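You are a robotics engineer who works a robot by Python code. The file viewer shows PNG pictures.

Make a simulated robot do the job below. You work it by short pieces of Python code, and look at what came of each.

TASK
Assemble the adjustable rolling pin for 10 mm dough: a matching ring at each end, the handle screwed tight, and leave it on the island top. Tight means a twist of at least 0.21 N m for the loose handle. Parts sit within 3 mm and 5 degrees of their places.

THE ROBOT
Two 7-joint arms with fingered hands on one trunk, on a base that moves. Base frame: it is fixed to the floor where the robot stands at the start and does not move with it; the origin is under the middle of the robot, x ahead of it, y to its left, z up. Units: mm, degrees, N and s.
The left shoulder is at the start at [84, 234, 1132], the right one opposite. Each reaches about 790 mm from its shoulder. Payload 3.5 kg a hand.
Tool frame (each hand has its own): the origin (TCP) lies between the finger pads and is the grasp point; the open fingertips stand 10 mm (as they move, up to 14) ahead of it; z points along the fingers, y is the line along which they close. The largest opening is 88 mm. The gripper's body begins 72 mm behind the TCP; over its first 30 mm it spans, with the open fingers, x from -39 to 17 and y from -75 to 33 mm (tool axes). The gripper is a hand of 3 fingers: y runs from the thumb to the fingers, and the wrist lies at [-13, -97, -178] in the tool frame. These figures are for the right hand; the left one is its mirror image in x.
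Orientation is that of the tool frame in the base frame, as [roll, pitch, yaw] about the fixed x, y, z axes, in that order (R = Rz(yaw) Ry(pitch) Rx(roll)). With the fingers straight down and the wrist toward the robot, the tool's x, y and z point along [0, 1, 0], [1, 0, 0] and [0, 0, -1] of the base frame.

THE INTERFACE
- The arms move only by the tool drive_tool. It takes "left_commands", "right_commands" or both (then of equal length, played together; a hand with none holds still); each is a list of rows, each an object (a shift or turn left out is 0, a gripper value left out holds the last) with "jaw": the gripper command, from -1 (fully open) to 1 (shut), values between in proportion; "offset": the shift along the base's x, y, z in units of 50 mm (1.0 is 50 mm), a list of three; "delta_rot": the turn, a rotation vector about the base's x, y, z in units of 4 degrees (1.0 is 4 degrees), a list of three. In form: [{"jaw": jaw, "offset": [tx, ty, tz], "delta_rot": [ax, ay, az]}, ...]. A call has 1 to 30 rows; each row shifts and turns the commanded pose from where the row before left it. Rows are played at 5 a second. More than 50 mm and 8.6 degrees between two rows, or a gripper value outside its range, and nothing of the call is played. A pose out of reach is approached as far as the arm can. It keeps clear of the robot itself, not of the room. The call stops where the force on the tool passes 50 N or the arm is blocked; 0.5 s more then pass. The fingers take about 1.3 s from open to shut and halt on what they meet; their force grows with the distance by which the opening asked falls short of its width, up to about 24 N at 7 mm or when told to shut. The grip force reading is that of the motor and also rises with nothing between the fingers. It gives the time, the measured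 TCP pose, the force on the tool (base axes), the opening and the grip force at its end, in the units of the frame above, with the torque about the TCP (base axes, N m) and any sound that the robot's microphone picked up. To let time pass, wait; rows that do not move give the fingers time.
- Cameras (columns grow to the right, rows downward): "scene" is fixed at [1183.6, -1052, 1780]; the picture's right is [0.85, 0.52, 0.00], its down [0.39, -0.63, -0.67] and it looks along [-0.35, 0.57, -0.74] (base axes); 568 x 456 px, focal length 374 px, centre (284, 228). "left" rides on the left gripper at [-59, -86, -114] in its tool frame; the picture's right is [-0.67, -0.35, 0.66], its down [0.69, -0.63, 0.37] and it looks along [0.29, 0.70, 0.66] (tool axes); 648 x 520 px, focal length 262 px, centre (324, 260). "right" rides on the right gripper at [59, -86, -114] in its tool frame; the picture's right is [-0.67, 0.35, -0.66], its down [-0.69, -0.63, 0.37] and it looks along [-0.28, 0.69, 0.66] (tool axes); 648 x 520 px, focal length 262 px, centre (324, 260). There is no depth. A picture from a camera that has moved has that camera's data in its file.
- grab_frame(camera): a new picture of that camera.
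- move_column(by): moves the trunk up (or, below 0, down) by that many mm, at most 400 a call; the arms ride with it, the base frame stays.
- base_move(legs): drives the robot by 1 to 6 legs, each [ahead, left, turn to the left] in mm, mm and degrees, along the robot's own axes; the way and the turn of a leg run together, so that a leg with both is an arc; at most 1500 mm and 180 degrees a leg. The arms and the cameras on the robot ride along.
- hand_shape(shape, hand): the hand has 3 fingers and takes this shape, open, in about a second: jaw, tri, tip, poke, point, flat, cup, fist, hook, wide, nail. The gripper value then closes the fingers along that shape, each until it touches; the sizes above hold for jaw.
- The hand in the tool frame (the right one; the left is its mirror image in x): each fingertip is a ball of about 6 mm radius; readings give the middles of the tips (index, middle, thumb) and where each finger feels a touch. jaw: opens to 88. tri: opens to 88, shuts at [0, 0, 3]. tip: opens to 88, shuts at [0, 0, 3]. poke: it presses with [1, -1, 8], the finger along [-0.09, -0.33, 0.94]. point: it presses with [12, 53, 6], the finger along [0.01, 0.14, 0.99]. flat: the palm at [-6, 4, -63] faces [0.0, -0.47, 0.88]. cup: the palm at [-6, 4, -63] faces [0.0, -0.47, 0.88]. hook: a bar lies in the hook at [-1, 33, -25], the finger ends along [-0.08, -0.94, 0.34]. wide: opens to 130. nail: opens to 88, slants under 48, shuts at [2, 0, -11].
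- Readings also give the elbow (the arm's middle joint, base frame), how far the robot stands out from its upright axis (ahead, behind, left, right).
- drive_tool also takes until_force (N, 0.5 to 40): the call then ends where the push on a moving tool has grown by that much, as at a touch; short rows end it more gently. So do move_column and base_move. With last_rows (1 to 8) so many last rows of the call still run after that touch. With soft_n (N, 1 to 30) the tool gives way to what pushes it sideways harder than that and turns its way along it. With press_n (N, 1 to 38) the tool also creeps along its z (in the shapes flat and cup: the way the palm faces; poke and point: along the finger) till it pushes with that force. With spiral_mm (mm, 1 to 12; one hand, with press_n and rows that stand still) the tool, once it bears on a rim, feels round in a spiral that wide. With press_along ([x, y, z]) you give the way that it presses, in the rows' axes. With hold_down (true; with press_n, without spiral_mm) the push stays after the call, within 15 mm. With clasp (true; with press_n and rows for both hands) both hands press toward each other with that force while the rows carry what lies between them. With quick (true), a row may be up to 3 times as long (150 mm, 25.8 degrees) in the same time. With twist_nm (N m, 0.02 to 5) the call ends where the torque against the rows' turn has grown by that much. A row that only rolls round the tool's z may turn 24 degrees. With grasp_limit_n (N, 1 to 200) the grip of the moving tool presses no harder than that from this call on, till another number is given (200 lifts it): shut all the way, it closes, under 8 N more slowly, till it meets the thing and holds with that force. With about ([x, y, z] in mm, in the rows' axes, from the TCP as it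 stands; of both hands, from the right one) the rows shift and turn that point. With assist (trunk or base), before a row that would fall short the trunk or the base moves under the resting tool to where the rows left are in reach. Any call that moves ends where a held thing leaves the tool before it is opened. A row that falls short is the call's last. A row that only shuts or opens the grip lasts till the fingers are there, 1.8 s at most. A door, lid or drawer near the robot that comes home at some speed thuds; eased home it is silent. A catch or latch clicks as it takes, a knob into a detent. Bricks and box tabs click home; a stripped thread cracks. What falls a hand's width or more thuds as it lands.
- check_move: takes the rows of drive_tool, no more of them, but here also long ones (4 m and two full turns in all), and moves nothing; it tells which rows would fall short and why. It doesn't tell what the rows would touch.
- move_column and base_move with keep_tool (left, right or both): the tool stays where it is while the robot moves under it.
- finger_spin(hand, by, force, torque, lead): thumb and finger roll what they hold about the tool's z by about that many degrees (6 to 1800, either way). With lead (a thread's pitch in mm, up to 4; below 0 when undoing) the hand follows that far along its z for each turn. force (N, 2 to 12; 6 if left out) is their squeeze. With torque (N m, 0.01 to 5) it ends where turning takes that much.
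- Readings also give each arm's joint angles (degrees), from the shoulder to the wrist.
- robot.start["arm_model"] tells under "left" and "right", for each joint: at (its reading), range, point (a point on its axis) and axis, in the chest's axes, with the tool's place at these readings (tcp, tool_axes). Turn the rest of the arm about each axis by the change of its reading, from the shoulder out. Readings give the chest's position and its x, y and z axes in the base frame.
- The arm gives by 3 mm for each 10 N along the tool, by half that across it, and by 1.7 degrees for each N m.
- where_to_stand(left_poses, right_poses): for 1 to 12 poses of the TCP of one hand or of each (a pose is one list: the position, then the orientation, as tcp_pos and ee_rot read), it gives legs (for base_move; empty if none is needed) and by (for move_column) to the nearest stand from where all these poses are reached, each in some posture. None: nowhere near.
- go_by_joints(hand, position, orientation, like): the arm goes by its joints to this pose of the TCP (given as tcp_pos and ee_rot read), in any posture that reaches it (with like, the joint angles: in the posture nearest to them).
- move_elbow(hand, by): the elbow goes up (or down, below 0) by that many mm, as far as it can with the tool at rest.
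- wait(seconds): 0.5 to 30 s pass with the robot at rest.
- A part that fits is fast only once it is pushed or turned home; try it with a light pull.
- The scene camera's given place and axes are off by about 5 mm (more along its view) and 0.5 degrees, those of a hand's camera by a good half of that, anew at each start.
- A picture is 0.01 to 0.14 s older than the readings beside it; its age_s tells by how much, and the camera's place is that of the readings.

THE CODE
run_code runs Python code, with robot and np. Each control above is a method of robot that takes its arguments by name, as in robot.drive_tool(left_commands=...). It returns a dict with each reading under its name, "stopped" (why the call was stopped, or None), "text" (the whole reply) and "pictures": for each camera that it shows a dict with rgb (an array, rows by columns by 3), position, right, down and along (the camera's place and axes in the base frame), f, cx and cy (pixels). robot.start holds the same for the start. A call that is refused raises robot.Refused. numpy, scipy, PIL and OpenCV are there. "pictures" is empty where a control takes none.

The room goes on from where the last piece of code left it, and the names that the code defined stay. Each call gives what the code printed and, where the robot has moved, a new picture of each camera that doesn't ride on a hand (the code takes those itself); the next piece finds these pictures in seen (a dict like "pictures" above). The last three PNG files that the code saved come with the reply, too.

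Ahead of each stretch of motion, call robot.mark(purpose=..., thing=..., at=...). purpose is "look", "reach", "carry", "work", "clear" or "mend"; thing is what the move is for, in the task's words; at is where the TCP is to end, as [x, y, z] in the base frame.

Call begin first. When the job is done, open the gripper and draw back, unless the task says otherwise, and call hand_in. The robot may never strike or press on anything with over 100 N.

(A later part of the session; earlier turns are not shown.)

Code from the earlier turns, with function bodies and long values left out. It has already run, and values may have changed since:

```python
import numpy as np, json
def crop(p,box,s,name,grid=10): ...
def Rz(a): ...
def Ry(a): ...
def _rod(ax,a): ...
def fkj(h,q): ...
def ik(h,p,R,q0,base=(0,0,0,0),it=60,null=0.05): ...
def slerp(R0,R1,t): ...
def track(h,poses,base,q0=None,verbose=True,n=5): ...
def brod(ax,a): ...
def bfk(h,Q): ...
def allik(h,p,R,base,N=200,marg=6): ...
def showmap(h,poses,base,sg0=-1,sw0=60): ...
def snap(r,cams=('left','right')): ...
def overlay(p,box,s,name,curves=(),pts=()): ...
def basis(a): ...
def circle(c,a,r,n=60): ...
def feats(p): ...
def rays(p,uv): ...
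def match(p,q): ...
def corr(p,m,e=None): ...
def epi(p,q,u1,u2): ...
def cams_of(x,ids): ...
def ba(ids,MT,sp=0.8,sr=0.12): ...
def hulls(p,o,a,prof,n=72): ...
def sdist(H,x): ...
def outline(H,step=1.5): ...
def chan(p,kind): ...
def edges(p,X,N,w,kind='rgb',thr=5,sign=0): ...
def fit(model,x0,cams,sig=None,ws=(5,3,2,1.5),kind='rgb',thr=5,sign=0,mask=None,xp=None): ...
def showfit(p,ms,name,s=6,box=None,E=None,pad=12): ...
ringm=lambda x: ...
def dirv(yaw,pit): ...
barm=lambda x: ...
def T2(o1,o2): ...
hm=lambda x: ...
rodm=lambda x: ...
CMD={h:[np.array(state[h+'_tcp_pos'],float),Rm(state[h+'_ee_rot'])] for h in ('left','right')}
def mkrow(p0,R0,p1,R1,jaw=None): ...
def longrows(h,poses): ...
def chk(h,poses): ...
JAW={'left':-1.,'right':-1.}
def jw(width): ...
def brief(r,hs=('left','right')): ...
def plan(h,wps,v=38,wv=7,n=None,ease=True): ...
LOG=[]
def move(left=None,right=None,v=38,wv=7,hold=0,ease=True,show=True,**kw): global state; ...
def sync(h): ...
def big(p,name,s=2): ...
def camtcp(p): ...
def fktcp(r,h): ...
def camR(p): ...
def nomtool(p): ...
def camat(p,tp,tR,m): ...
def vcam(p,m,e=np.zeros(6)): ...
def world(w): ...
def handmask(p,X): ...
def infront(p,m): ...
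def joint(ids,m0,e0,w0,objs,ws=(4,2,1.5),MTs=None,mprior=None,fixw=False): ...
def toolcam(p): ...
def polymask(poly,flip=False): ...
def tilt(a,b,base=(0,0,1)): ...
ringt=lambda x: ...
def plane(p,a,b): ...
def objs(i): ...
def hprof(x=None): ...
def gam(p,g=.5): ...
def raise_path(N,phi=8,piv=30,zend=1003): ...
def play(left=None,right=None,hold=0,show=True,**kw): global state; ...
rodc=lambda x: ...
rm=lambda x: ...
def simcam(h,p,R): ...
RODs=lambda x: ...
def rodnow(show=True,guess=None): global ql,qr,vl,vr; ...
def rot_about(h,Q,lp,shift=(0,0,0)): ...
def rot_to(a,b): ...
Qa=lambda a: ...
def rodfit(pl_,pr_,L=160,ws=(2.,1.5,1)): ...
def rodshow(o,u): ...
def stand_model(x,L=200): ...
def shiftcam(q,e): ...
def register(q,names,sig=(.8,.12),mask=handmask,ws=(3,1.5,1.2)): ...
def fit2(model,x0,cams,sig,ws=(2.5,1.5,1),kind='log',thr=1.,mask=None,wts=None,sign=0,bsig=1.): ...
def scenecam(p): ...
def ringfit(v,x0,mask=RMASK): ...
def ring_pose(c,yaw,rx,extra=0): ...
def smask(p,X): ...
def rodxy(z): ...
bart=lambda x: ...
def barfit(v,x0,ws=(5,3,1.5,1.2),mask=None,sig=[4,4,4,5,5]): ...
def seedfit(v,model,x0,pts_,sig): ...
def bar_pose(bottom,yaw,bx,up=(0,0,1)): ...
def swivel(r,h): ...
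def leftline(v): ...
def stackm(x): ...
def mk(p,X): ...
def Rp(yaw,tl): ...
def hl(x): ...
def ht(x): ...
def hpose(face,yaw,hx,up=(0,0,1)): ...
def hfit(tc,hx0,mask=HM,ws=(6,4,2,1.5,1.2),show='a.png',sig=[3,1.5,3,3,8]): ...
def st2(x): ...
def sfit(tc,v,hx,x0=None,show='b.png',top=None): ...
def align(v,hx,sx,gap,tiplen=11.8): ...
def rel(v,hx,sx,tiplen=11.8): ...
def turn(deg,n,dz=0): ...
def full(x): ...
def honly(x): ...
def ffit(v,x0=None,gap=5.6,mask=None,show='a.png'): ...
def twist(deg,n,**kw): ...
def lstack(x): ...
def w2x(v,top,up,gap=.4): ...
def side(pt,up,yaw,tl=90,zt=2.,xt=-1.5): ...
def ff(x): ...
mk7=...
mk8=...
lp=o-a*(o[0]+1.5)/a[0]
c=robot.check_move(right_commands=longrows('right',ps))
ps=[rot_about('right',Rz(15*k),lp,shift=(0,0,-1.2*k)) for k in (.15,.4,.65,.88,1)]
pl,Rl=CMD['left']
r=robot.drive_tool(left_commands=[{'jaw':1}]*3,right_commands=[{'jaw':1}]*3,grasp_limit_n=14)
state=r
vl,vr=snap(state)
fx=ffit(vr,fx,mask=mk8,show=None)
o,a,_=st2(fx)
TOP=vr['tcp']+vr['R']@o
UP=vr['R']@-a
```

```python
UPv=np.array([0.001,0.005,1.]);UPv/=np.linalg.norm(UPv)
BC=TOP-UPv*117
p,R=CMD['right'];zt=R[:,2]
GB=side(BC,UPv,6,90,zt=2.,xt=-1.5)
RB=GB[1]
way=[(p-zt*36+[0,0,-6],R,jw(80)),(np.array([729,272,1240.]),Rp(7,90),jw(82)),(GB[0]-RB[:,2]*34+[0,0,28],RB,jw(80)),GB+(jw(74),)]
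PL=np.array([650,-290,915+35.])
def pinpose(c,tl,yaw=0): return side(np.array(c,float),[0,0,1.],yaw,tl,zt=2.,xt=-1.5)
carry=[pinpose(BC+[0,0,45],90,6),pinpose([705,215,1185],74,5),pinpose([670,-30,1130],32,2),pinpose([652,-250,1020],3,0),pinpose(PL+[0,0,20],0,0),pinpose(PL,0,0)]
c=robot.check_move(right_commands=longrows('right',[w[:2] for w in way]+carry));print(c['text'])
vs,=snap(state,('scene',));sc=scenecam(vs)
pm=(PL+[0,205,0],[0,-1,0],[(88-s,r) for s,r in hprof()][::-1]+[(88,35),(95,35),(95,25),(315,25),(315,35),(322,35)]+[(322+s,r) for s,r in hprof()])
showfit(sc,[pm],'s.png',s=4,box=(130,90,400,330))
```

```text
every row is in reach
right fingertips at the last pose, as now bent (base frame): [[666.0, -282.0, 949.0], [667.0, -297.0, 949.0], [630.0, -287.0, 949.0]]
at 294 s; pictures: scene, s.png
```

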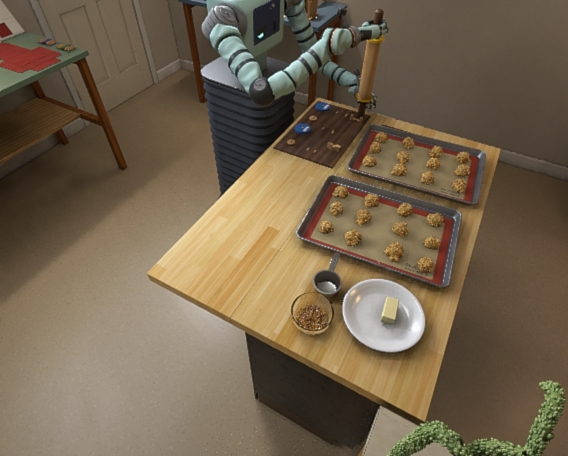

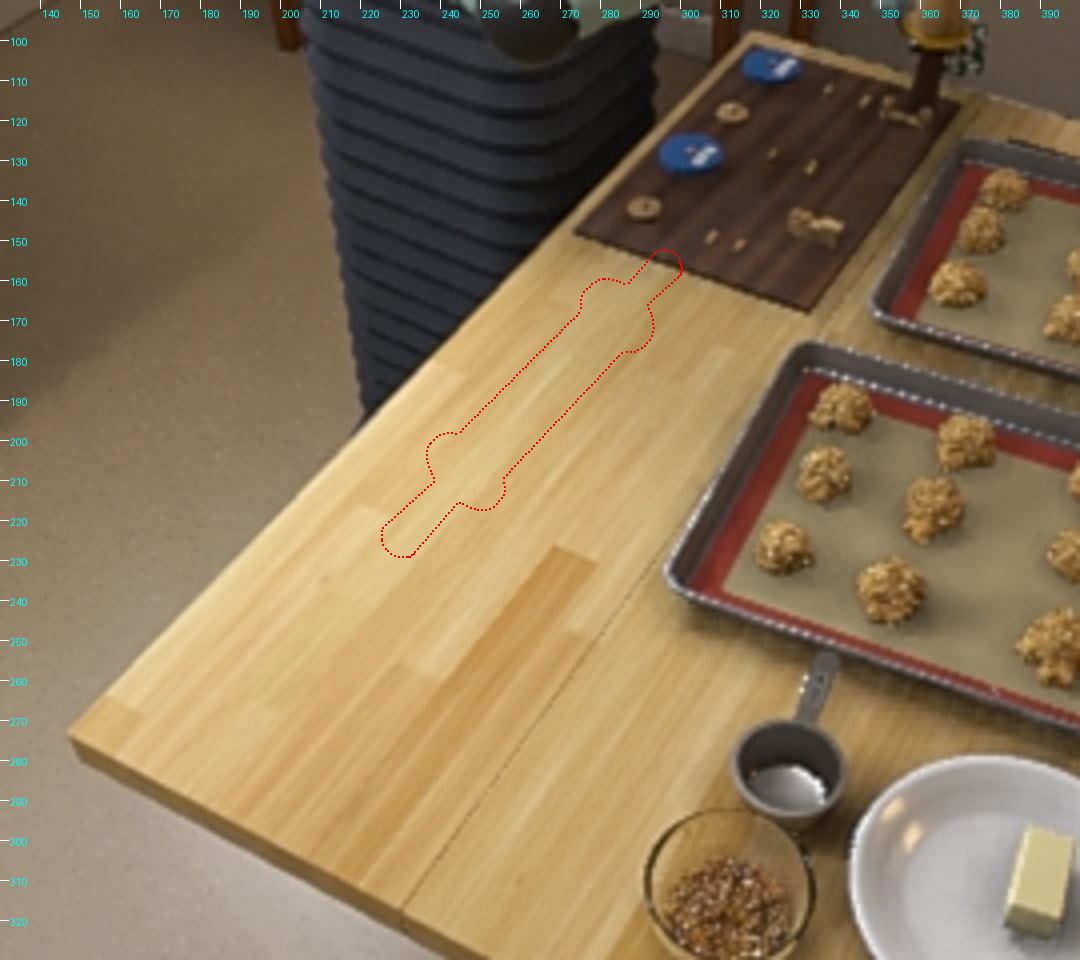

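```python
pl,Rl=CMD['left']
r=play(left=[(pl+[0,0,-.9],Rl)],show=False)
robot.mark(purpose='reach',thing='rolling pin',at=[float(v) for v in GB[0]])
r=robot.drive_tool(right_commands=[{'jaw':jw(50)}]);state=r;LOG.append(r);JAW['right']=jw(50);brief(r)
vl,vr=snap(state);fx=ffit(vr,fx,mask=mk7,show=None)
o,a,_=st2(fx);T2=vr['tcp']+vr['R']@o
if np.linalg.norm(T2-TOP)<6:
    way=[(p-zt*36+[0,0,-4],R,jw(78)),(np.array([729,270,1245.]),Rp(7,90),jw(82)),(GB[0]-RB[:,2]*36+[0,0,30],RB,jw(80)),GB+(jw(76),)]
    r=move(right=way,v=26,show=False);brief(r)
    vl,vr=snap(state);big(vr,'r.png')
    bx=barfit(vr,np.array([-1.5,0,2,0,0]))
```

```text
t 295.8 stopped: None
  left p [726.6, 323.0, 987.8] rot [-21.0, 82.6, -109.4] F [-0.9, 0.0, -2.6] T [-0.02, 0.04, -0.01] w 21.2 gf 13.7 
    q [16.4, 17.8, -18.8, 79.4, 132.6, -37.7, 4.8] cmd [725.5 325.  985.6] tips [[-5.6, 15.8, 3.2], [10.3, 17.2, 3.5], [-0.3, -19.6, 4.1]]
  right p [725.6, 317.7, 1295.4] rot [50.3, -89.1, -132.4] F [-0.4, 0.0, 0.7] T [0.0, -0.03, -0.01] w 49.6 gf 0.2 
    q [57.0, 34.8, -36.4, 103.3, 71.6, -30.3, 100.9] cmd [ 725.88  318.27 1294.86] tips [[4.6, 29.9, 3.1], [-8.7, 30.2, 2.9], [0.2, -31.6, 2.6]]
  >> left_mean force: [-0.2, -0.25, -1.6] | left_touch: [[-6.1, 12.8, 2.9], [9.8, 13.3, 2.0], [-0.4, -15.6, 3.4]] | right_mean force: [0.05, 0.15, -0.08] | right joints allow a turn about the tool's z of: [110.0, -20.0]
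full [-48.43  -1.55   1.62   1.07 -90.98  -0.21] gap -0.21 butt in tool [41.04 -0.5   3.16] world [ 724.23  320.28 1336.46] up [-0.001, 0.007, 1.0] res 0.44 0.11
t 298.4 stopped: None
  left p [726.7, 323.0, 987.8] rot [-20.2, 82.8, -108.7] F [-0.3, -0.4, -3.0] T [0.02, -0.02, -0.03] w 21.4 gf 14.2 
    q [16.4, 17.8, -18.8, 79.3, 132.7, -37.8, 4.7] cmd [725.5 325.  985.6] tips [[-5.8, 16.3, 4.0], [9.1, 16.9, 3.1], [-0.9, -19.9, 2.4]]
  right p [724.2, 316.4, 1133.3] rot [154.9, -89.7, 121.1] F [-0.8, 0.3, -0.3] T [-0.04, -0.01, 0.02] w 76.1 gf 0.1 
    q [42.2, 30.8, -44.8, 96.2, 78.2, -13.4, 69.4] cmd [ 725.04  317.01 1132.03] tips [[4.7, 43.6, 3.2], [-9.9, 44.9, 3.0], [-0.5, -44.8, 1.9]]
  >> left_touch: [[-4.7, 12.6, 3.5], [9.2, 13.6, 2.7], [-1.0, -15.9, 3.4]] | right joints allow a turn about the tool's z of: [120.0, 0.0]
barrel in tool [-1.81  1.01  0.6  -0.08  0.33] [0.09]
at 298 s; pictures: scene, r.png, a.png
```

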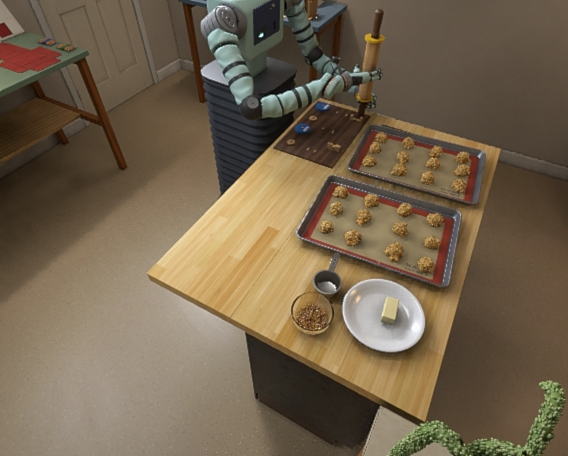

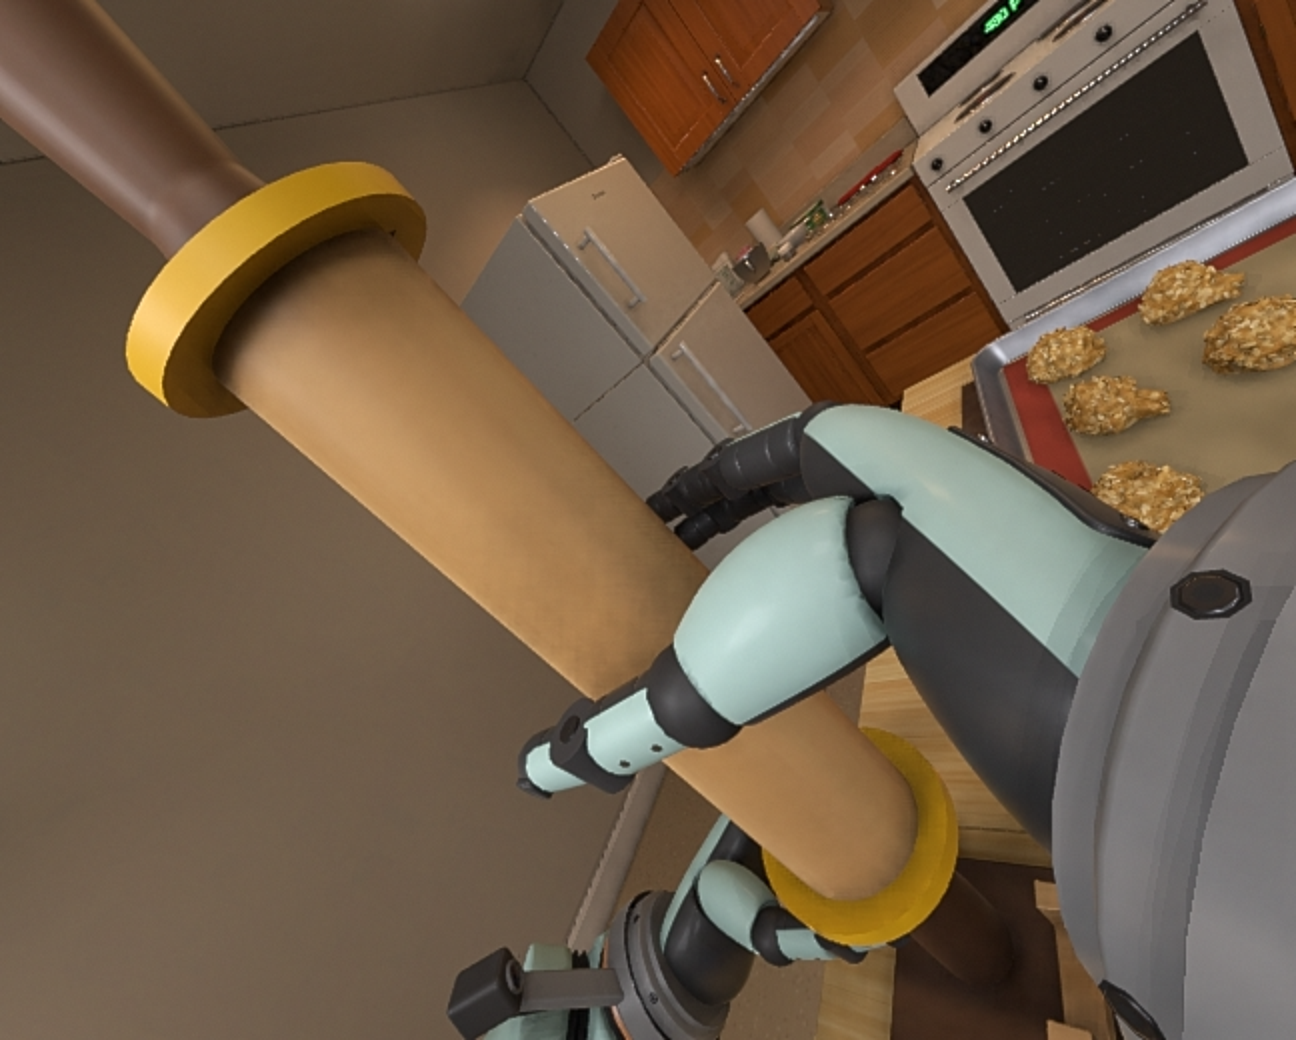

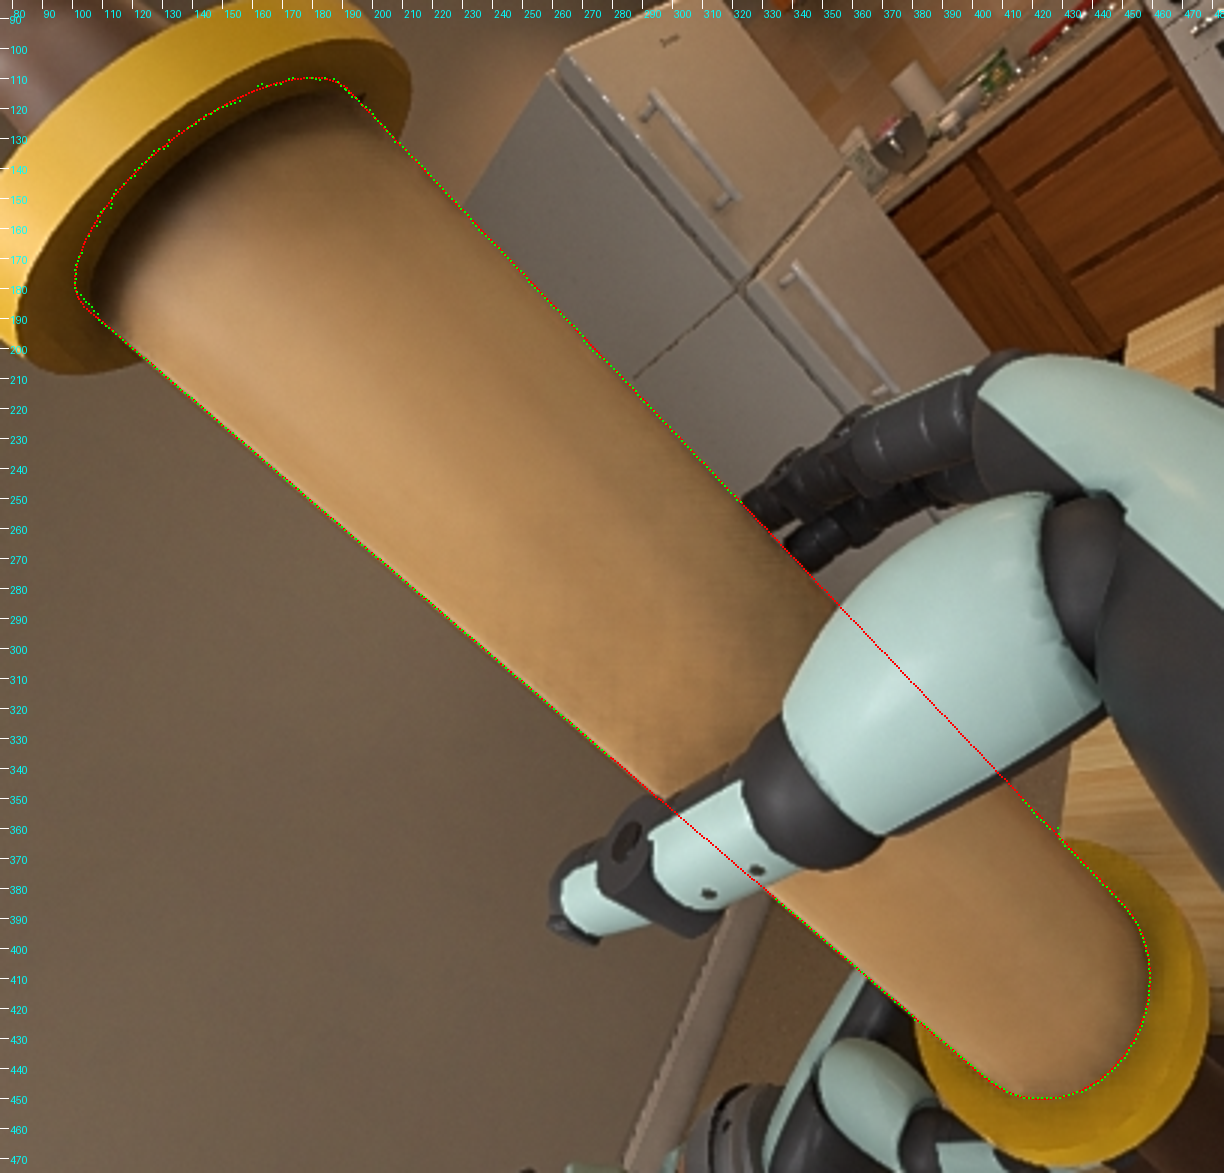

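```python
p,R=CMD['right'];tg=p+R@np.array([-1,1.,-.6])
r=robot.drive_tool(right_commands=[mkrow(p,R,tg,R,jw(64)),{'jaw':1}],grasp_limit_n=16);state=r;LOG.append(r);JAW['right']=1;CMD['right']=[tg,R];brief(r)
if 42<r['right_gripper_width']<53 and 'right_touch' in r and not r['stopped']:
    robot.mark(purpose='clear',thing='rolling pin',at=[670,410,1025])
    r=robot.drive_tool(left_commands=[{'jaw':jw(56)}]);state=r;LOG.append(r);JAW['left']=jw(56);brief(r)
vl,vr=snap(state);bx=barfit(vr,bx);big(vl,'l.png')
```

```text
t 300.0 stopped: None
  left p [724.7, 321.7, 988.7] rot [-19.9, 82.7, -108.3] F [-0.4, 0.3, -2.6] T [0.03, -0.04, -0.04] w 21.4 gf 14.2 
    q [16.4, 17.8, -18.7, 79.3, 132.7, -37.9, 4.7] cmd [725.5 325.  985.6] tips [[-5.8, 16.3, 4.0], [9.1, 16.9, 3.1], [-0.6, -20.2, 3.2]]
  right p [724.3, 316.1, 1132.8] rot [154.9, -89.7, 121.1] F [1.4, -0.2, 0.1] T [-0.04, 0.0, 0.03] w 49.1 gf 0.1 
    q [42.7, 31.4, -45.5, 95.9, 79.6, -12.6, 68.1] cmd [ 726.1   316.51 1131.03] tips [[5.0, 28.9, 3.7], [-9.0, 29.4, 3.8], [0.3, -33.2, 2.6]]
  >> left_touch: [[-4.8, 12.2, 2.9], [9.2, 12.9, 1.7], [-1.8, -16.4, 3.4]] | right joints allow a turn about the tool's z of: [120.0, 0.0]
barrel in tool [-2.79 -1.02  3.09  0.11 -0.16] [0.06]
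at 300 s; pictures: scene, a.png, l.png
```

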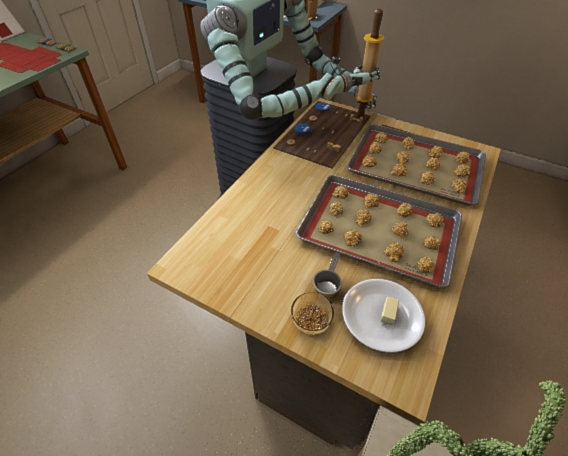

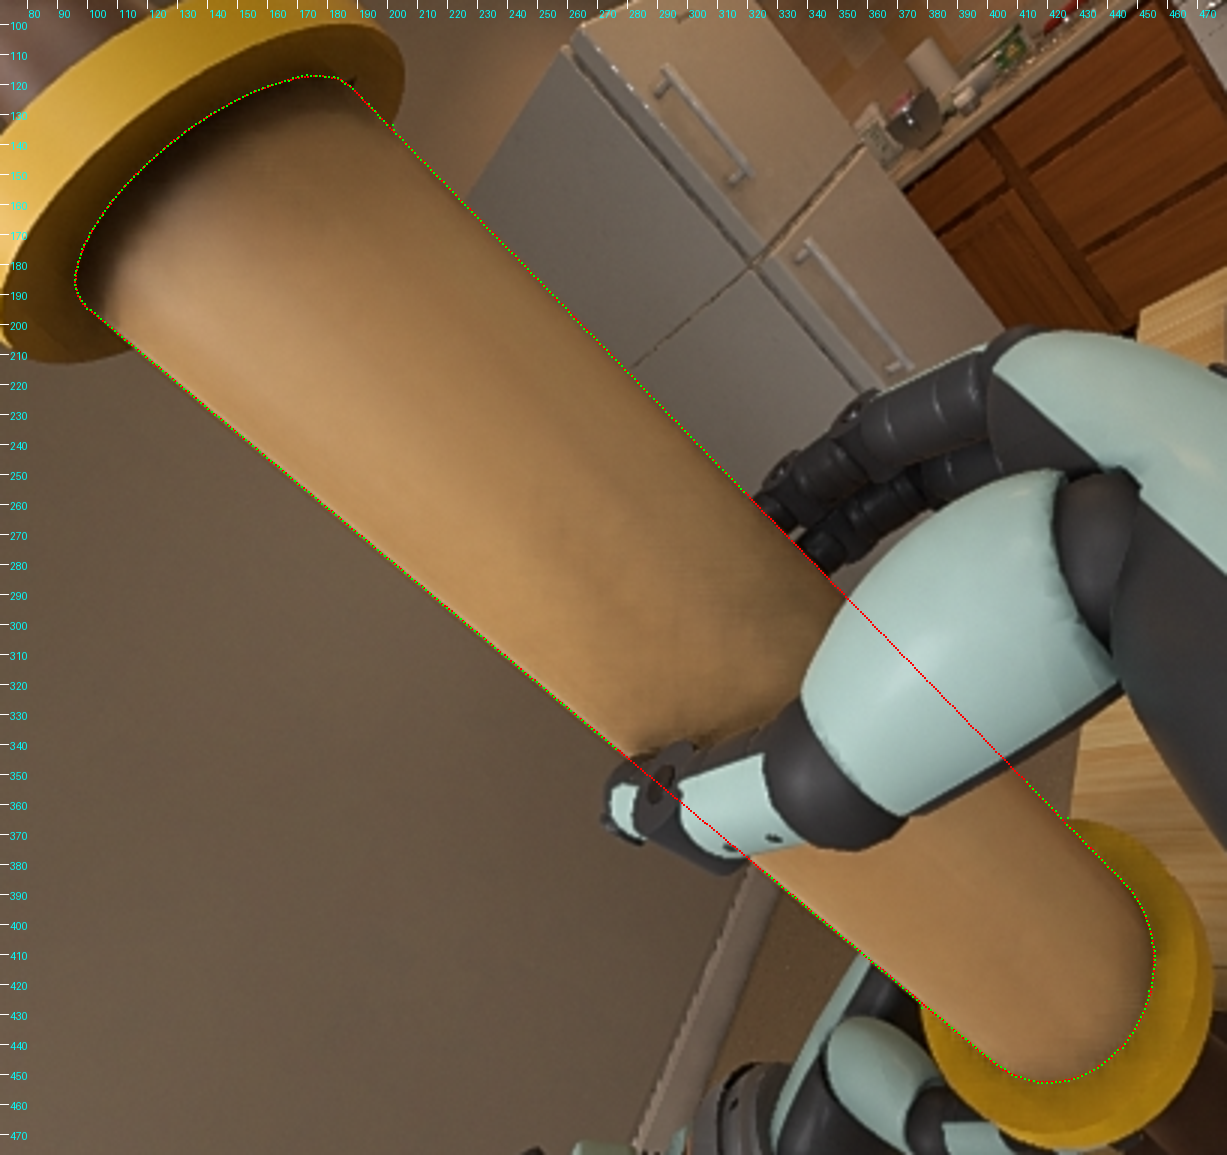

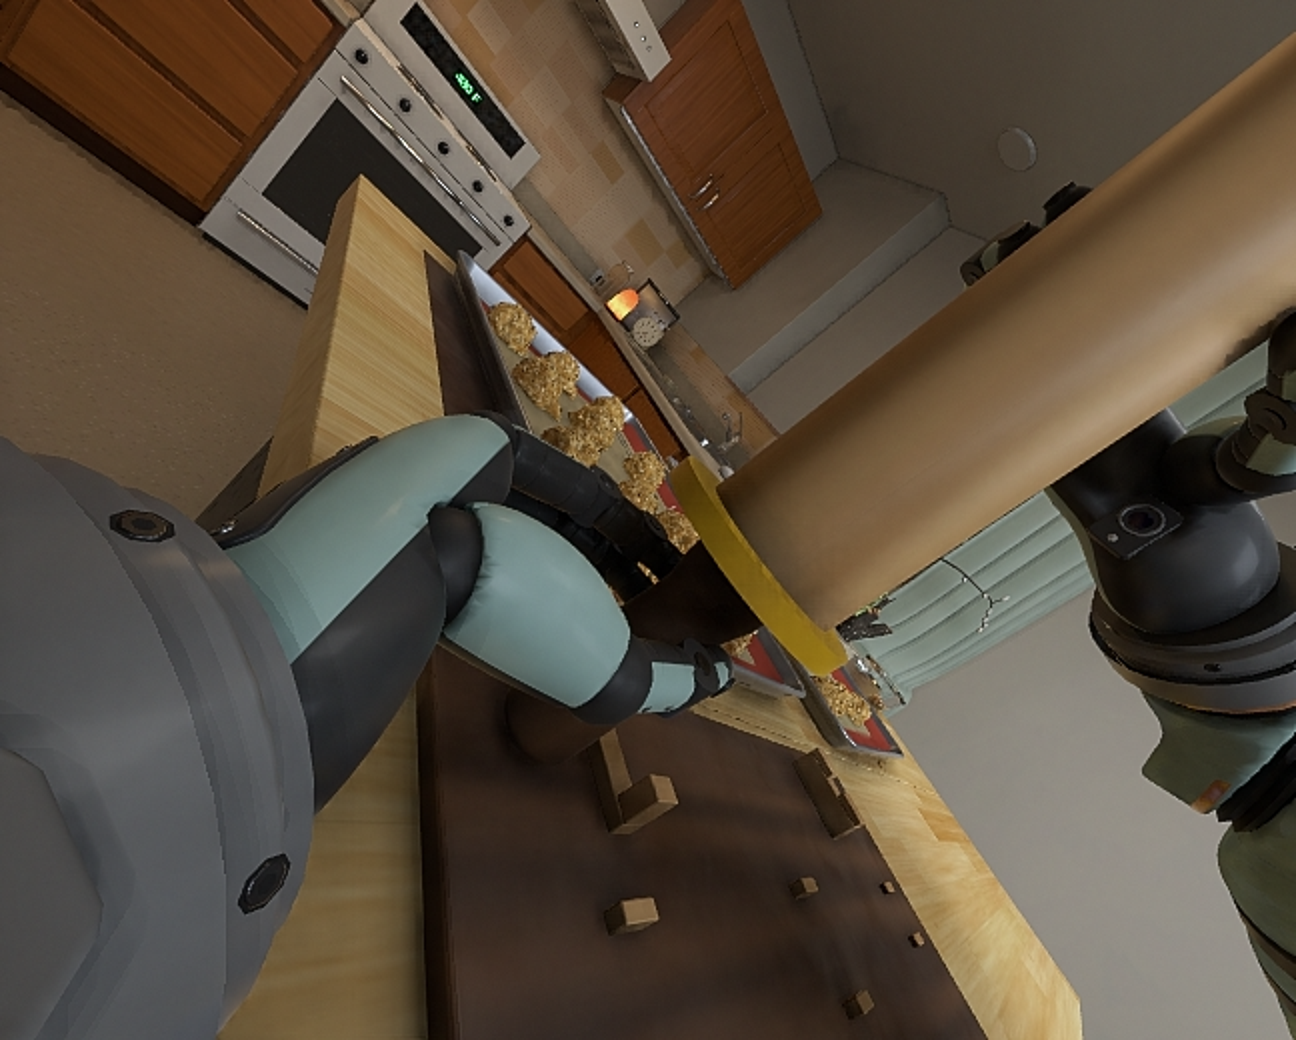

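```python
r=robot.drive_tool(right_commands=[{'jaw':1}]*3);state=r;LOG.append(r);brief(r)
vl,vr=snap(state);bx=barfit(vr,bx)
```

```text
t 300.8 stopped: None
  left p [724.2, 321.6, 989.0] rot [-19.2, 82.6, -107.7] F [-3.2, 0.2, -1.2] T [-0.02, -0.06, -0.1] w 21.4 gf 14.3 
    q [16.4, 17.8, -18.7, 79.3, 132.8, -38.0, 4.6] cmd [725.5 325.  985.6] tips [[-5.1, 14.9, 3.1], [9.1, 16.9, 3.1], [-0.1, -21.4, 3.1]]
  right p [724.0, 316.3, 1133.0] rot [139.1, -89.7, 136.9] F [1.0, 0.5, 0.7] T [0.03, -0.04, 0.02] w 47.0 gf 0.1 
    q [42.8, 31.4, -45.6, 95.9, 79.9, -12.4, 67.8] cmd [ 726.1   316.51 1131.03] tips [[4.8, 24.7, 2.6], [-9.0, 24.7, 4.0], [-0.6, -36.9, 1.4]]
  >> left_mean force: [-2.37, 0.04, -1.32] | left_touch: [[-5.3, 11.9, 3.2], [8.8, 13.0, 2.2], [-0.4, -16.7, 2.5]] | right_mean force: [1.53, -0.04, 0.57] | right joints allow a turn about the tool's z of: [120.0, 0.0]
barrel in tool [-2.86 -5.09  3.19  0.01 -1.32] [0.1]
at 301 s; pictures: scene, a.png
```

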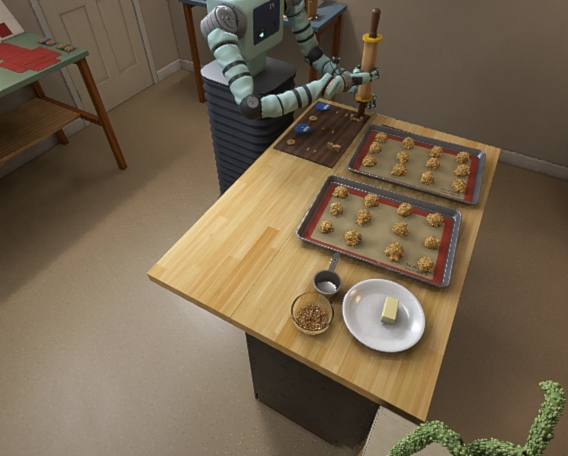

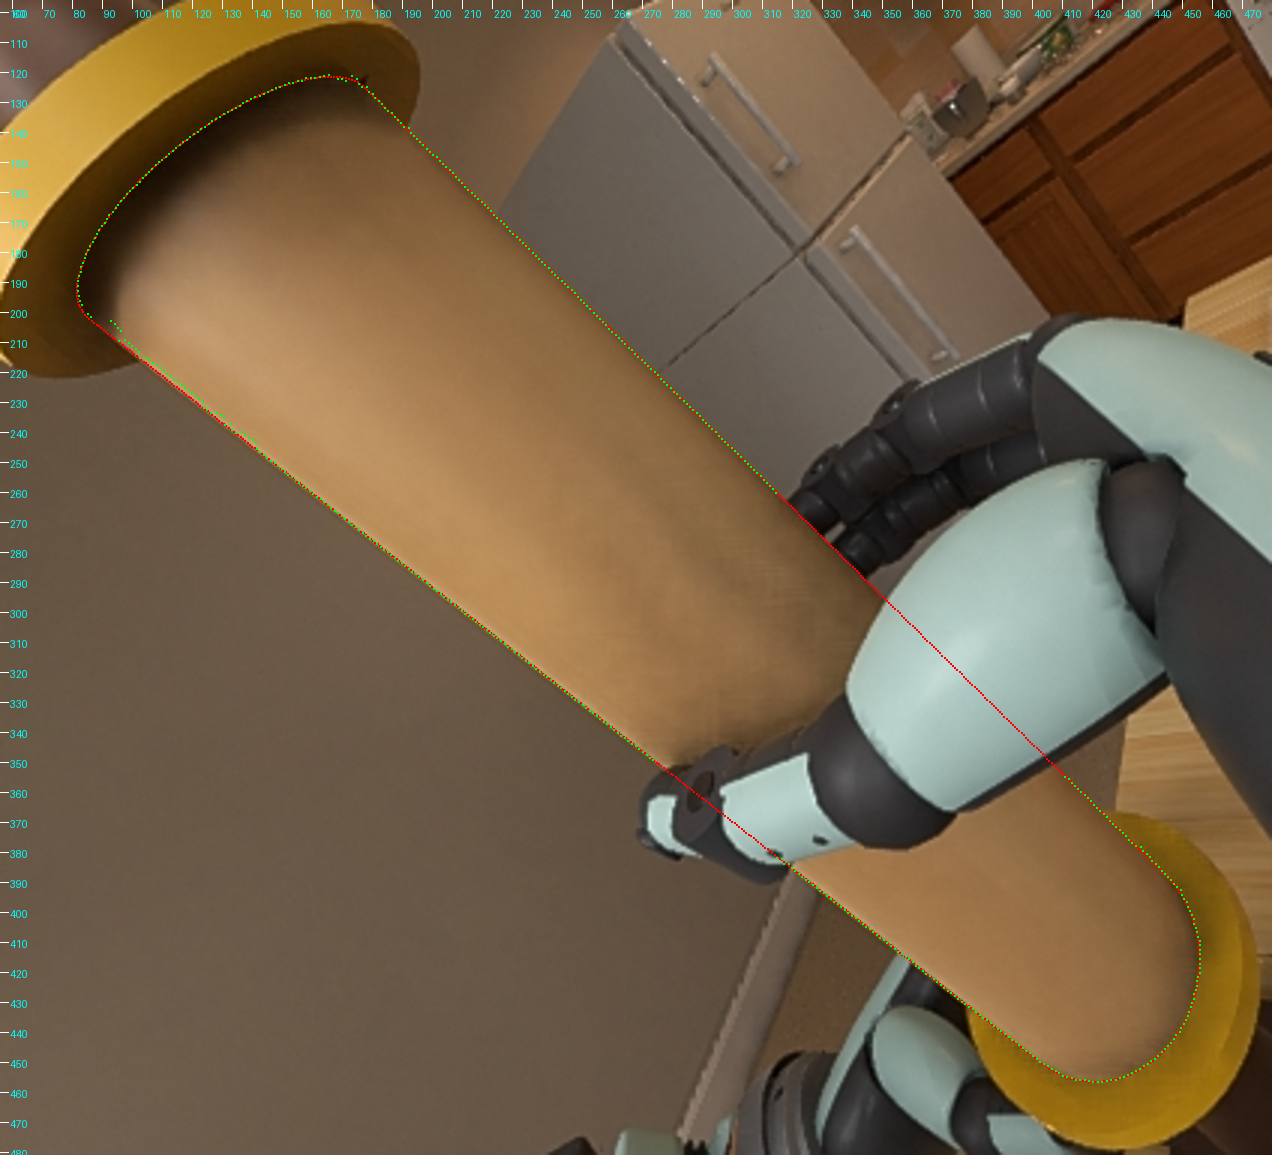

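```python
robot.mark(purpose='mend',thing='rolling pin',at=[float(v) for v in CMD['right'][0]])
r=robot.drive_tool(right_commands=[{'jaw':jw(66)}]);state=r;LOG.append(r);JAW['right']=jw(66);brief(r)
vl,vr=snap(state);bx=barfit(vr,np.array([-2.8,-2,3,0,-.5]),ws=(10,6,3,1.5,1.2))
print(LOG[-2]['text'])
```

```text
t 301.7 stopped: None
  left p [725.0, 321.7, 988.7] rot [-20.4, 82.8, -109.0] F [0.0, -0.6, -1.7] T [0.01, -0.02, 0.0] w 21.3 gf 14.0 
    q [16.4, 17.8, -18.7, 79.3, 132.7, -37.8, 4.7] cmd [725.5 325.  985.6] tips [[-4.9, 15.1, 4.0], [9.1, 16.9, 3.1], [-1.1, -21.3, 2.9]]
  right p [724.2, 316.1, 1132.6] rot [154.9, -89.7, 121.1] F [0.6, 0.6, -0.3] T [-0.02, -0.02, 0.0] w 63.8 gf 0.1 
    q [42.6, 31.3, -45.4, 96.0, 79.5, -12.6, 68.3] cmd [ 726.1   316.51 1131.03] tips [[4.7, 39.0, 2.5], [-8.9, 39.9, 3.3], [-0.3, -38.2, 1.5]]
  >> left_mean force: [-0.47, -0.09, -1.43] | left_touch: [[-4.9, 12.3, 2.9], [9.6, 13.3, 2.6], [-0.6, -17.2, 3.2]] | right_mean force: [0.62, -0.08, 0.08] | right joints allow a turn about the tool's z of: [120.0, 0.0]
barrel in tool [-2.83 -0.77  2.91  0.22 -0.04] [0.06]
t: 300.8
left_tcp_pos: [724.2, 321.6, 989.0]
left_ee_rot: [-19.2, 82.6, -107.7]
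left_wrist_force: [-3.2, 0.2, -1.2]
left_mean force: [-2.37, 0.04, -1.32]
left_wrist_torque: [-0.02, -0.06, -0.1]
left_gripper_width: 21.4
left_gripper_force: 14.3
left_shape: jaw
left_fingertips: [[-5.1, 14.9, 3.1], [9.1, 16.9, 3.1], [-0.1, -21.4, 3.1]]
left_touch: [[-5.3, 11.9, 3.2], [8.8, 13.0, 2.2], [-0.4, -16.7, 2.5]]
left_joint angles: [16.4, 17.8, -18.7, 79.3, 132.8, -38.0, 4.6]
left_elbow: [349.7, 580.3, 1001.1]
right_tcp_pos: [724.0, 316.3, 1133.0]
right_ee_rot: [139.1, -89.7, 136.9]
right_wrist_force: [1.0, 0.5, 0.7]
right_mean force: [1.53, -0.04, 0.57]
right_wrist_torque: [0.03, -0.04, 0.02]
right_gripper_width: 47.0
right_gripper_force: 0.1
right_shape: jaw
right_fingertips: [[4.8, 24.7, 2.6], [-9.0, 24.7, 4.0], [-0.6, -36.9, 1.4]]
right_joint angles: [42.8, 31.4, -45.6, 95.9, 79.9, -12.4, 67.8]
right_elbow: [461.9, -89.0, 1092.4]
right joints allow a turn about the tool's z of: [120.0, 0.0]
trunk travel left (down, up): [-348.0, 107.0]
robot x, y, heading: [216.3, 259.4, -0.3]
stands out: [561.0, 258.0, 387.0, 425.0]
chest position: [200.6, 262.4, 1271.5]
chest axes: [[0.9994, -0.0063, -0.0338], [0.0063, 1.0, -0.0001], [0.0338, -0.0001, 0.9994]]
at 302 s; pictures: scene, a.png
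```

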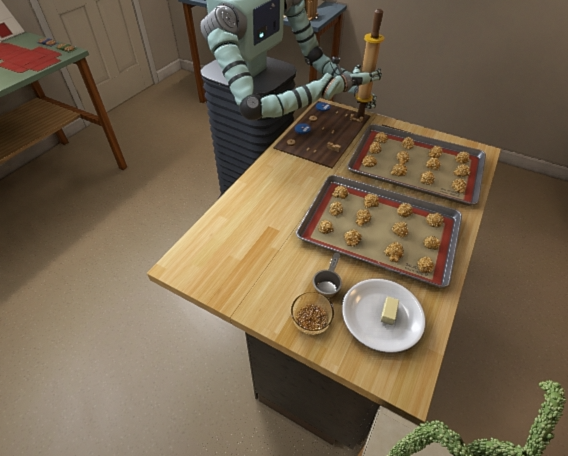

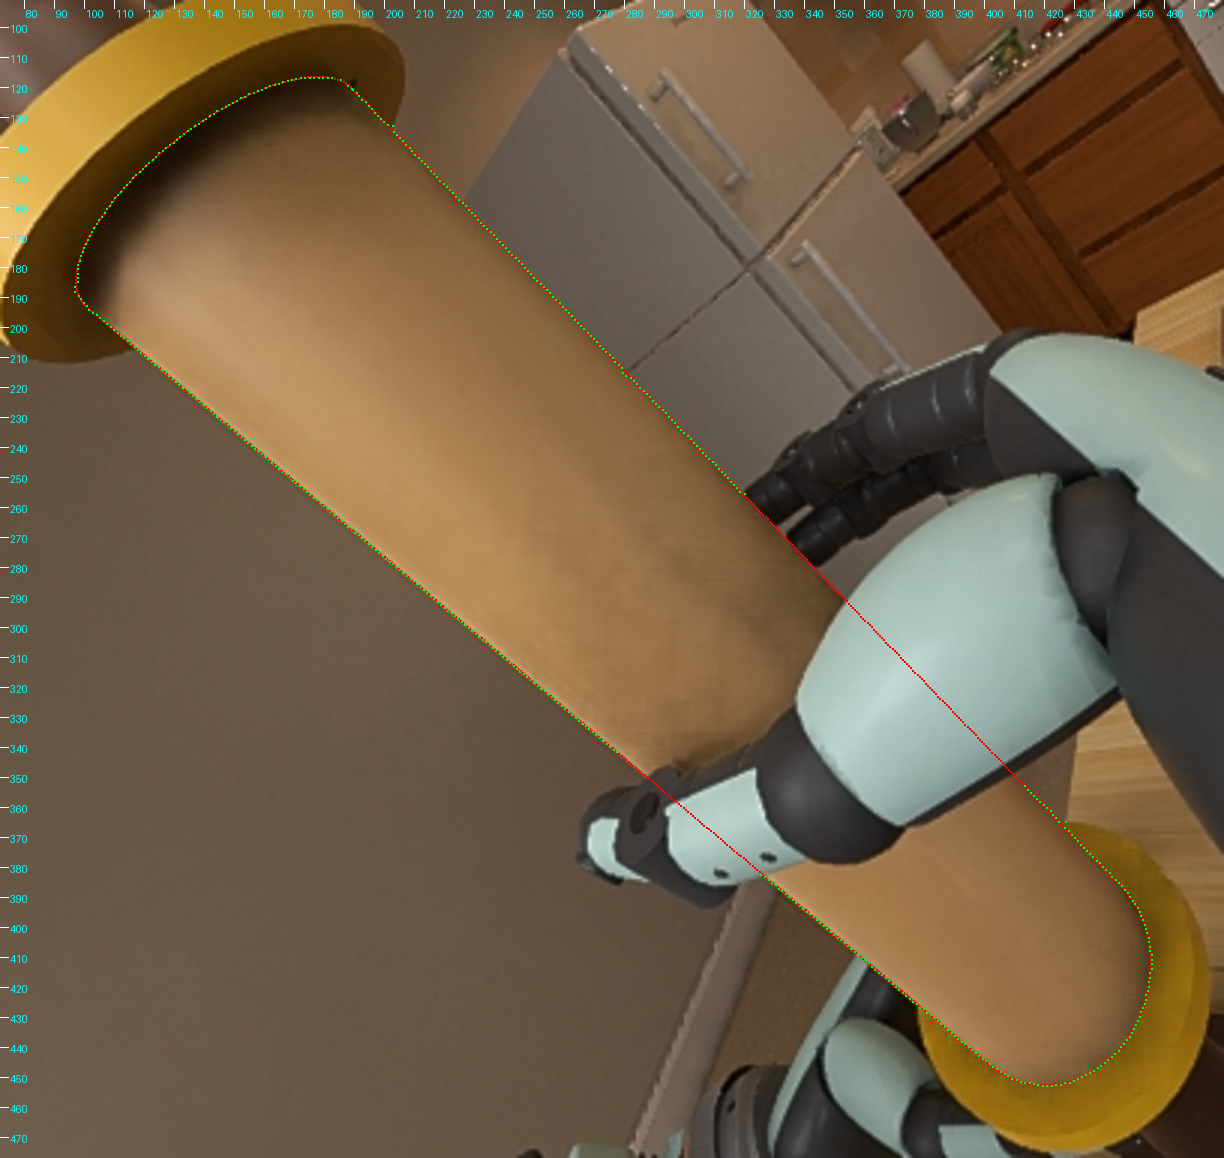

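```python
robot.mark(purpose='reach',thing='rolling pin',at=[float(v) for v in CMD['right'][0]])
r=robot.drive_tool(right_commands=[{'jaw':1}],grasp_limit_n=16);state=r;LOG.append(r);JAW['right']=1;brief(r)
vl,vr=snap(state);bx=barfit(vr,bx,ws=(8,5,3,1.5,1.2))
```

```text
t 303.8 stopped: None
  left p [724.2, 323.7, 986.7] rot [-19.1, 82.6, -107.7] F [-4.0, 1.3, -0.6] T [0.0, -0.05, -0.03] w 21.5 gf 14.0 
    q [16.4, 17.8, -18.7, 79.3, 132.8, -37.9, 4.7] cmd [725.5 325.  985.6] tips [[-5.3, 15.1, 3.5], [8.7, 15.8, 3.7], [-0.4, -20.4, 2.8]]
  right p [725.3, 316.0, 1132.9] rot [139.1, -89.7, 136.9] F [2.1, -0.2, 1.1] T [0.0, -0.04, 0.02] w 46.1 gf 0.1 
    q [42.9, 31.4, -45.7, 95.8, 80.1, -12.2, 67.6] cmd [ 726.1   316.51 1131.03] tips [[4.6, 25.8, 3.3], [-8.8, 24.6, 3.4], [0.5, -36.5, 2.1]]
  >> left_mean force: [-0.63, 0.31, -1.72] | left_touch: [[-5.5, 12.0, 2.8], [8.7, 12.3, 1.9], [0.1, -17.1, 2.6]] | right_mean force: [0.47, -0.37, 0.63] | right joints allow a turn about the tool's z of: [120.0, 0.0]
barrel in tool [-3.   -4.51  3.5  -0.17 -1.  ] [0.06]
at 304 s; pictures: scene, a.png
```

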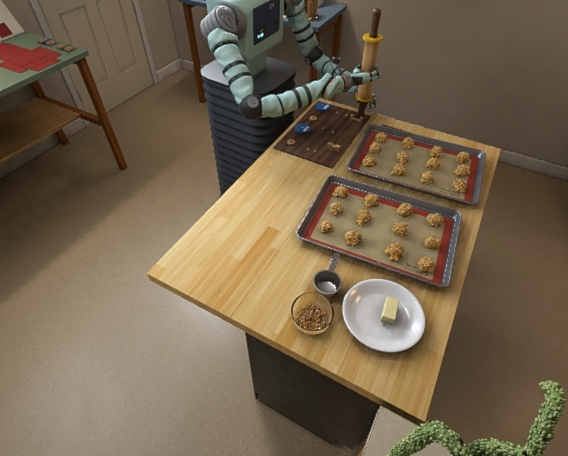

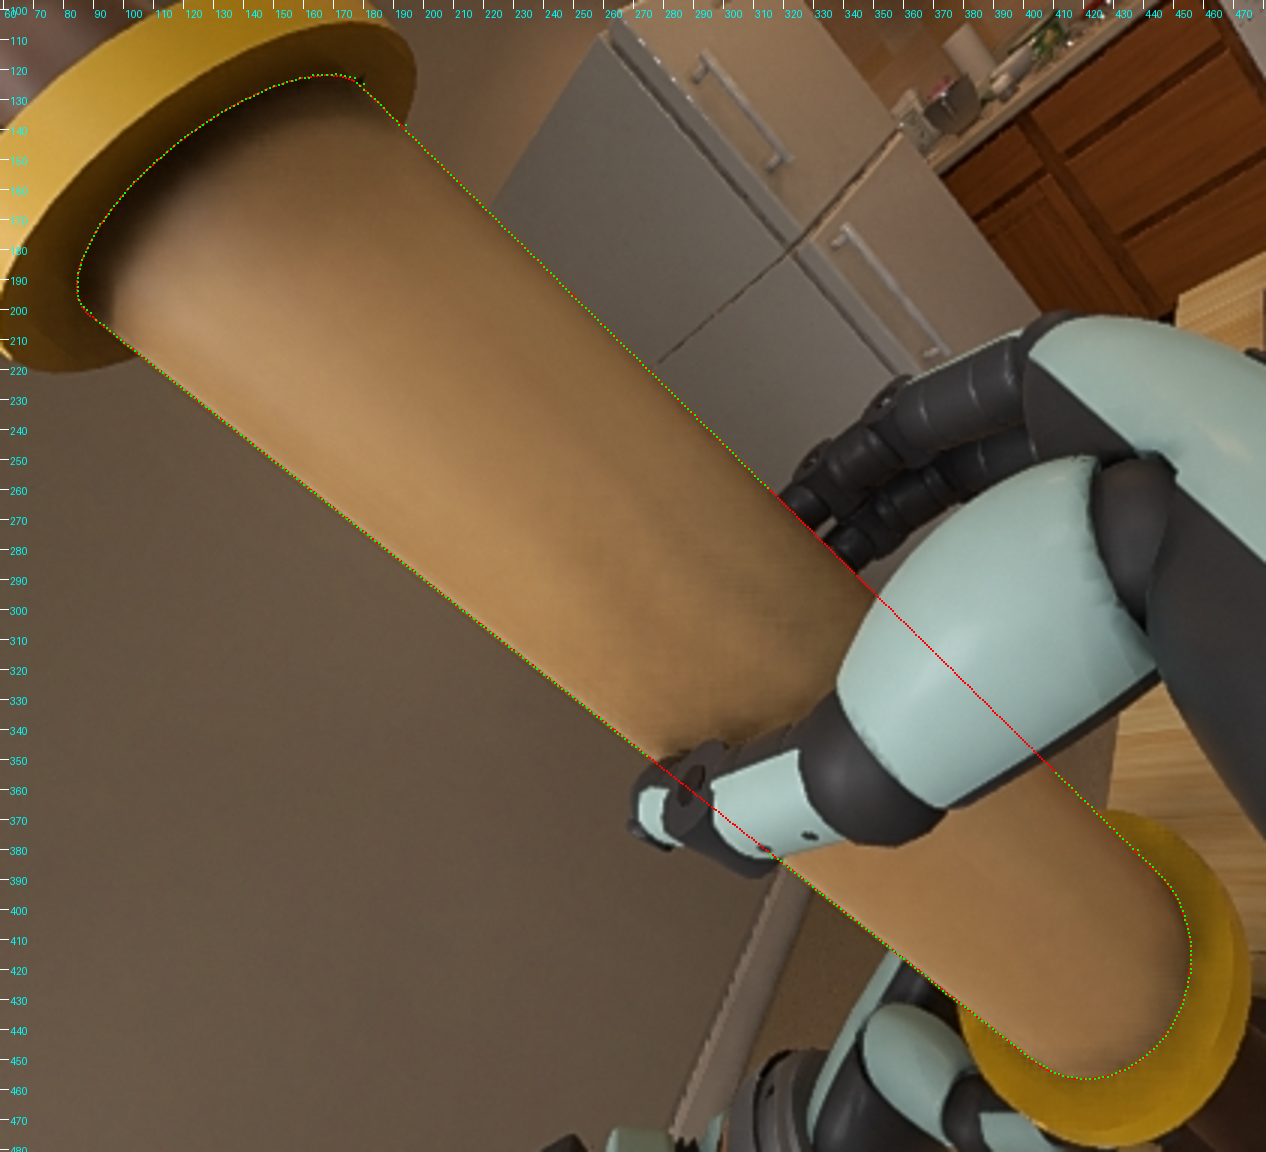

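```python
for r_ in LOG:
    if 'right_gripper_width' in r_ and 42<r_['right_gripper_width']<51:
        t=np.array(r_['right_fingertips'])
        print(r_['t'],'w',r_['right_gripper_width'],'gf',r_['right_gripper_force'],'dist %.1f'%((t[0,1]+t[1,1])/2-t[2,1]),t.tolist(),r_.get('right_touch'),r_['right_wrist_force'])
vl,vr=snap(state);bx=barfit(vr,bx,ws=(8,5,3,1.5,1.2));crop(vl,(470,60,648,330),5,'l.png');crop(vr,(240,220,450,400),6,'r.png')
```

```text
88.6 w 42.7 gf 12.5 dist 56.0 [[4.8, 27.4, 3.8], [-8.5, 26.3, 2.9], [-1.6, -29.2, 2.3]] [[5.3, 24.4, 4.0], [-9.2, 23.8, 3.4], [-0.6, -26.1, 0.1]] [0.2, 0.8, -0.1]
90.8 w 42.5 gf 12.9 dist 55.5 [[4.8, 27.4, 3.8], [-9.3, 27.1, 3.9], [-0.4, -28.3, 1.9]] [[4.9, 24.3, 4.3], [-9.2, 23.4, 3.9], [-0.8, -24.7, 1.6]] [-0.2, 0.2, -1.6]
100.7 w 42.1 gf 12.8 dist 56.4 [[5.3, 28.0, 3.0], [-8.8, 27.1, 3.9], [-1.2, -28.8, 3.0]] [[4.9, 23.3, 3.6], [-9.6, 23.4, 4.5], [-1.1, -25.2, 2.1]] [-0.8, 0.3, -3.3]
105.5 w 42.4 gf 13.2 dist 56.4 [[5.3, 28.0, 3.0], [-8.8, 27.1, 3.9], [-1.2, -28.8, 3.0]] [[5.1, 22.2, 4.2], [-8.7, 23.2, 2.8], [-0.8, -25.8, 2.0]] [0.5, -0.6, -2.8]
110.8 w 42.4 gf 12.9 dist 55.5 [[5.0, 26.4, 2.8], [-8.8, 27.1, 3.9], [-1.2, -28.8, 3.0]] [[4.8, 23.0, 4.0], [-8.5, 23.7, 3.1], [-1.5, -25.4, 2.7]] [-1.1, -0.3, -2.3]
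111.3 w 42.4 gf 13.0 dist 55.5 [[5.0, 26.4, 2.8], [-8.8, 27.1, 3.9], [-1.2, -28.8, 3.0]] [[4.7, 22.7, 4.3], [-8.8, 23.3, 3.7], [-0.5, -26.3, 1.8]] [0.2, -1.0, -1.4]
133.5 w 45.5 gf 0.1 dist 58.2 [[5.7, 29.1, 3.1], [-9.1, 28.7, 3.4], [0.4, -29.3, 3.1]] None [0.6, 0.3, -0.1]
149.7 w 46.0 gf 0.0 dist 61.0 [[4.6, 29.6, 2.3], [-9.3, 29.7, 2.8], [0.1, -31.4, 3.5]] None [-0.2, -0.5, -0.4]
268.8 w 48.5 gf 6.7 dist 59.3 [[5.9, 28.4, 4.9], [-9.1, 27.6, 3.5], [0.2, -31.3, 3.2]] None [-1.0, -1.3, 0.5]
282.0 w 45.1 gf 0.1 dist 58.8 [[5.2, 29.3, 2.9], [-9.8, 29.2, 3.6], [0.2, -29.5, 2.1]] None [0.8, 0.4, 0.0]
295.8 w 49.6 gf 0.2 dist 61.6 [[4.6, 29.9, 3.1], [-8.7, 30.2, 2.9], [0.2, -31.6, 2.6]] None [-0.4, 0.0, 0.7]
300.0 w 49.1 gf 0.1 dist 62.4 [[5.0, 28.9, 3.7], [-9.0, 29.4, 3.8], [0.3, -33.2, 2.6]] None [1.4, -0.2, 0.1]
300.8 w 47.0 gf 0.1 dist 61.6 [[4.8, 24.7, 2.6], [-9.0, 24.7, 4.0], [-0.6, -36.9, 1.4]] None [1.0, 0.5, 0.7]
303.8 w 46.1 gf 0.1 dist 61.7 [[4.6, 25.8, 3.3], [-8.8, 24.6, 3.4], [0.5, -36.5, 2.1]] None [2.1, -0.2, 1.1]
barrel in tool [-2.99 -4.51  3.5  -0.17 -1.  ] [0.06]
at 304 s; pictures: a.png, l.png, r.png
```

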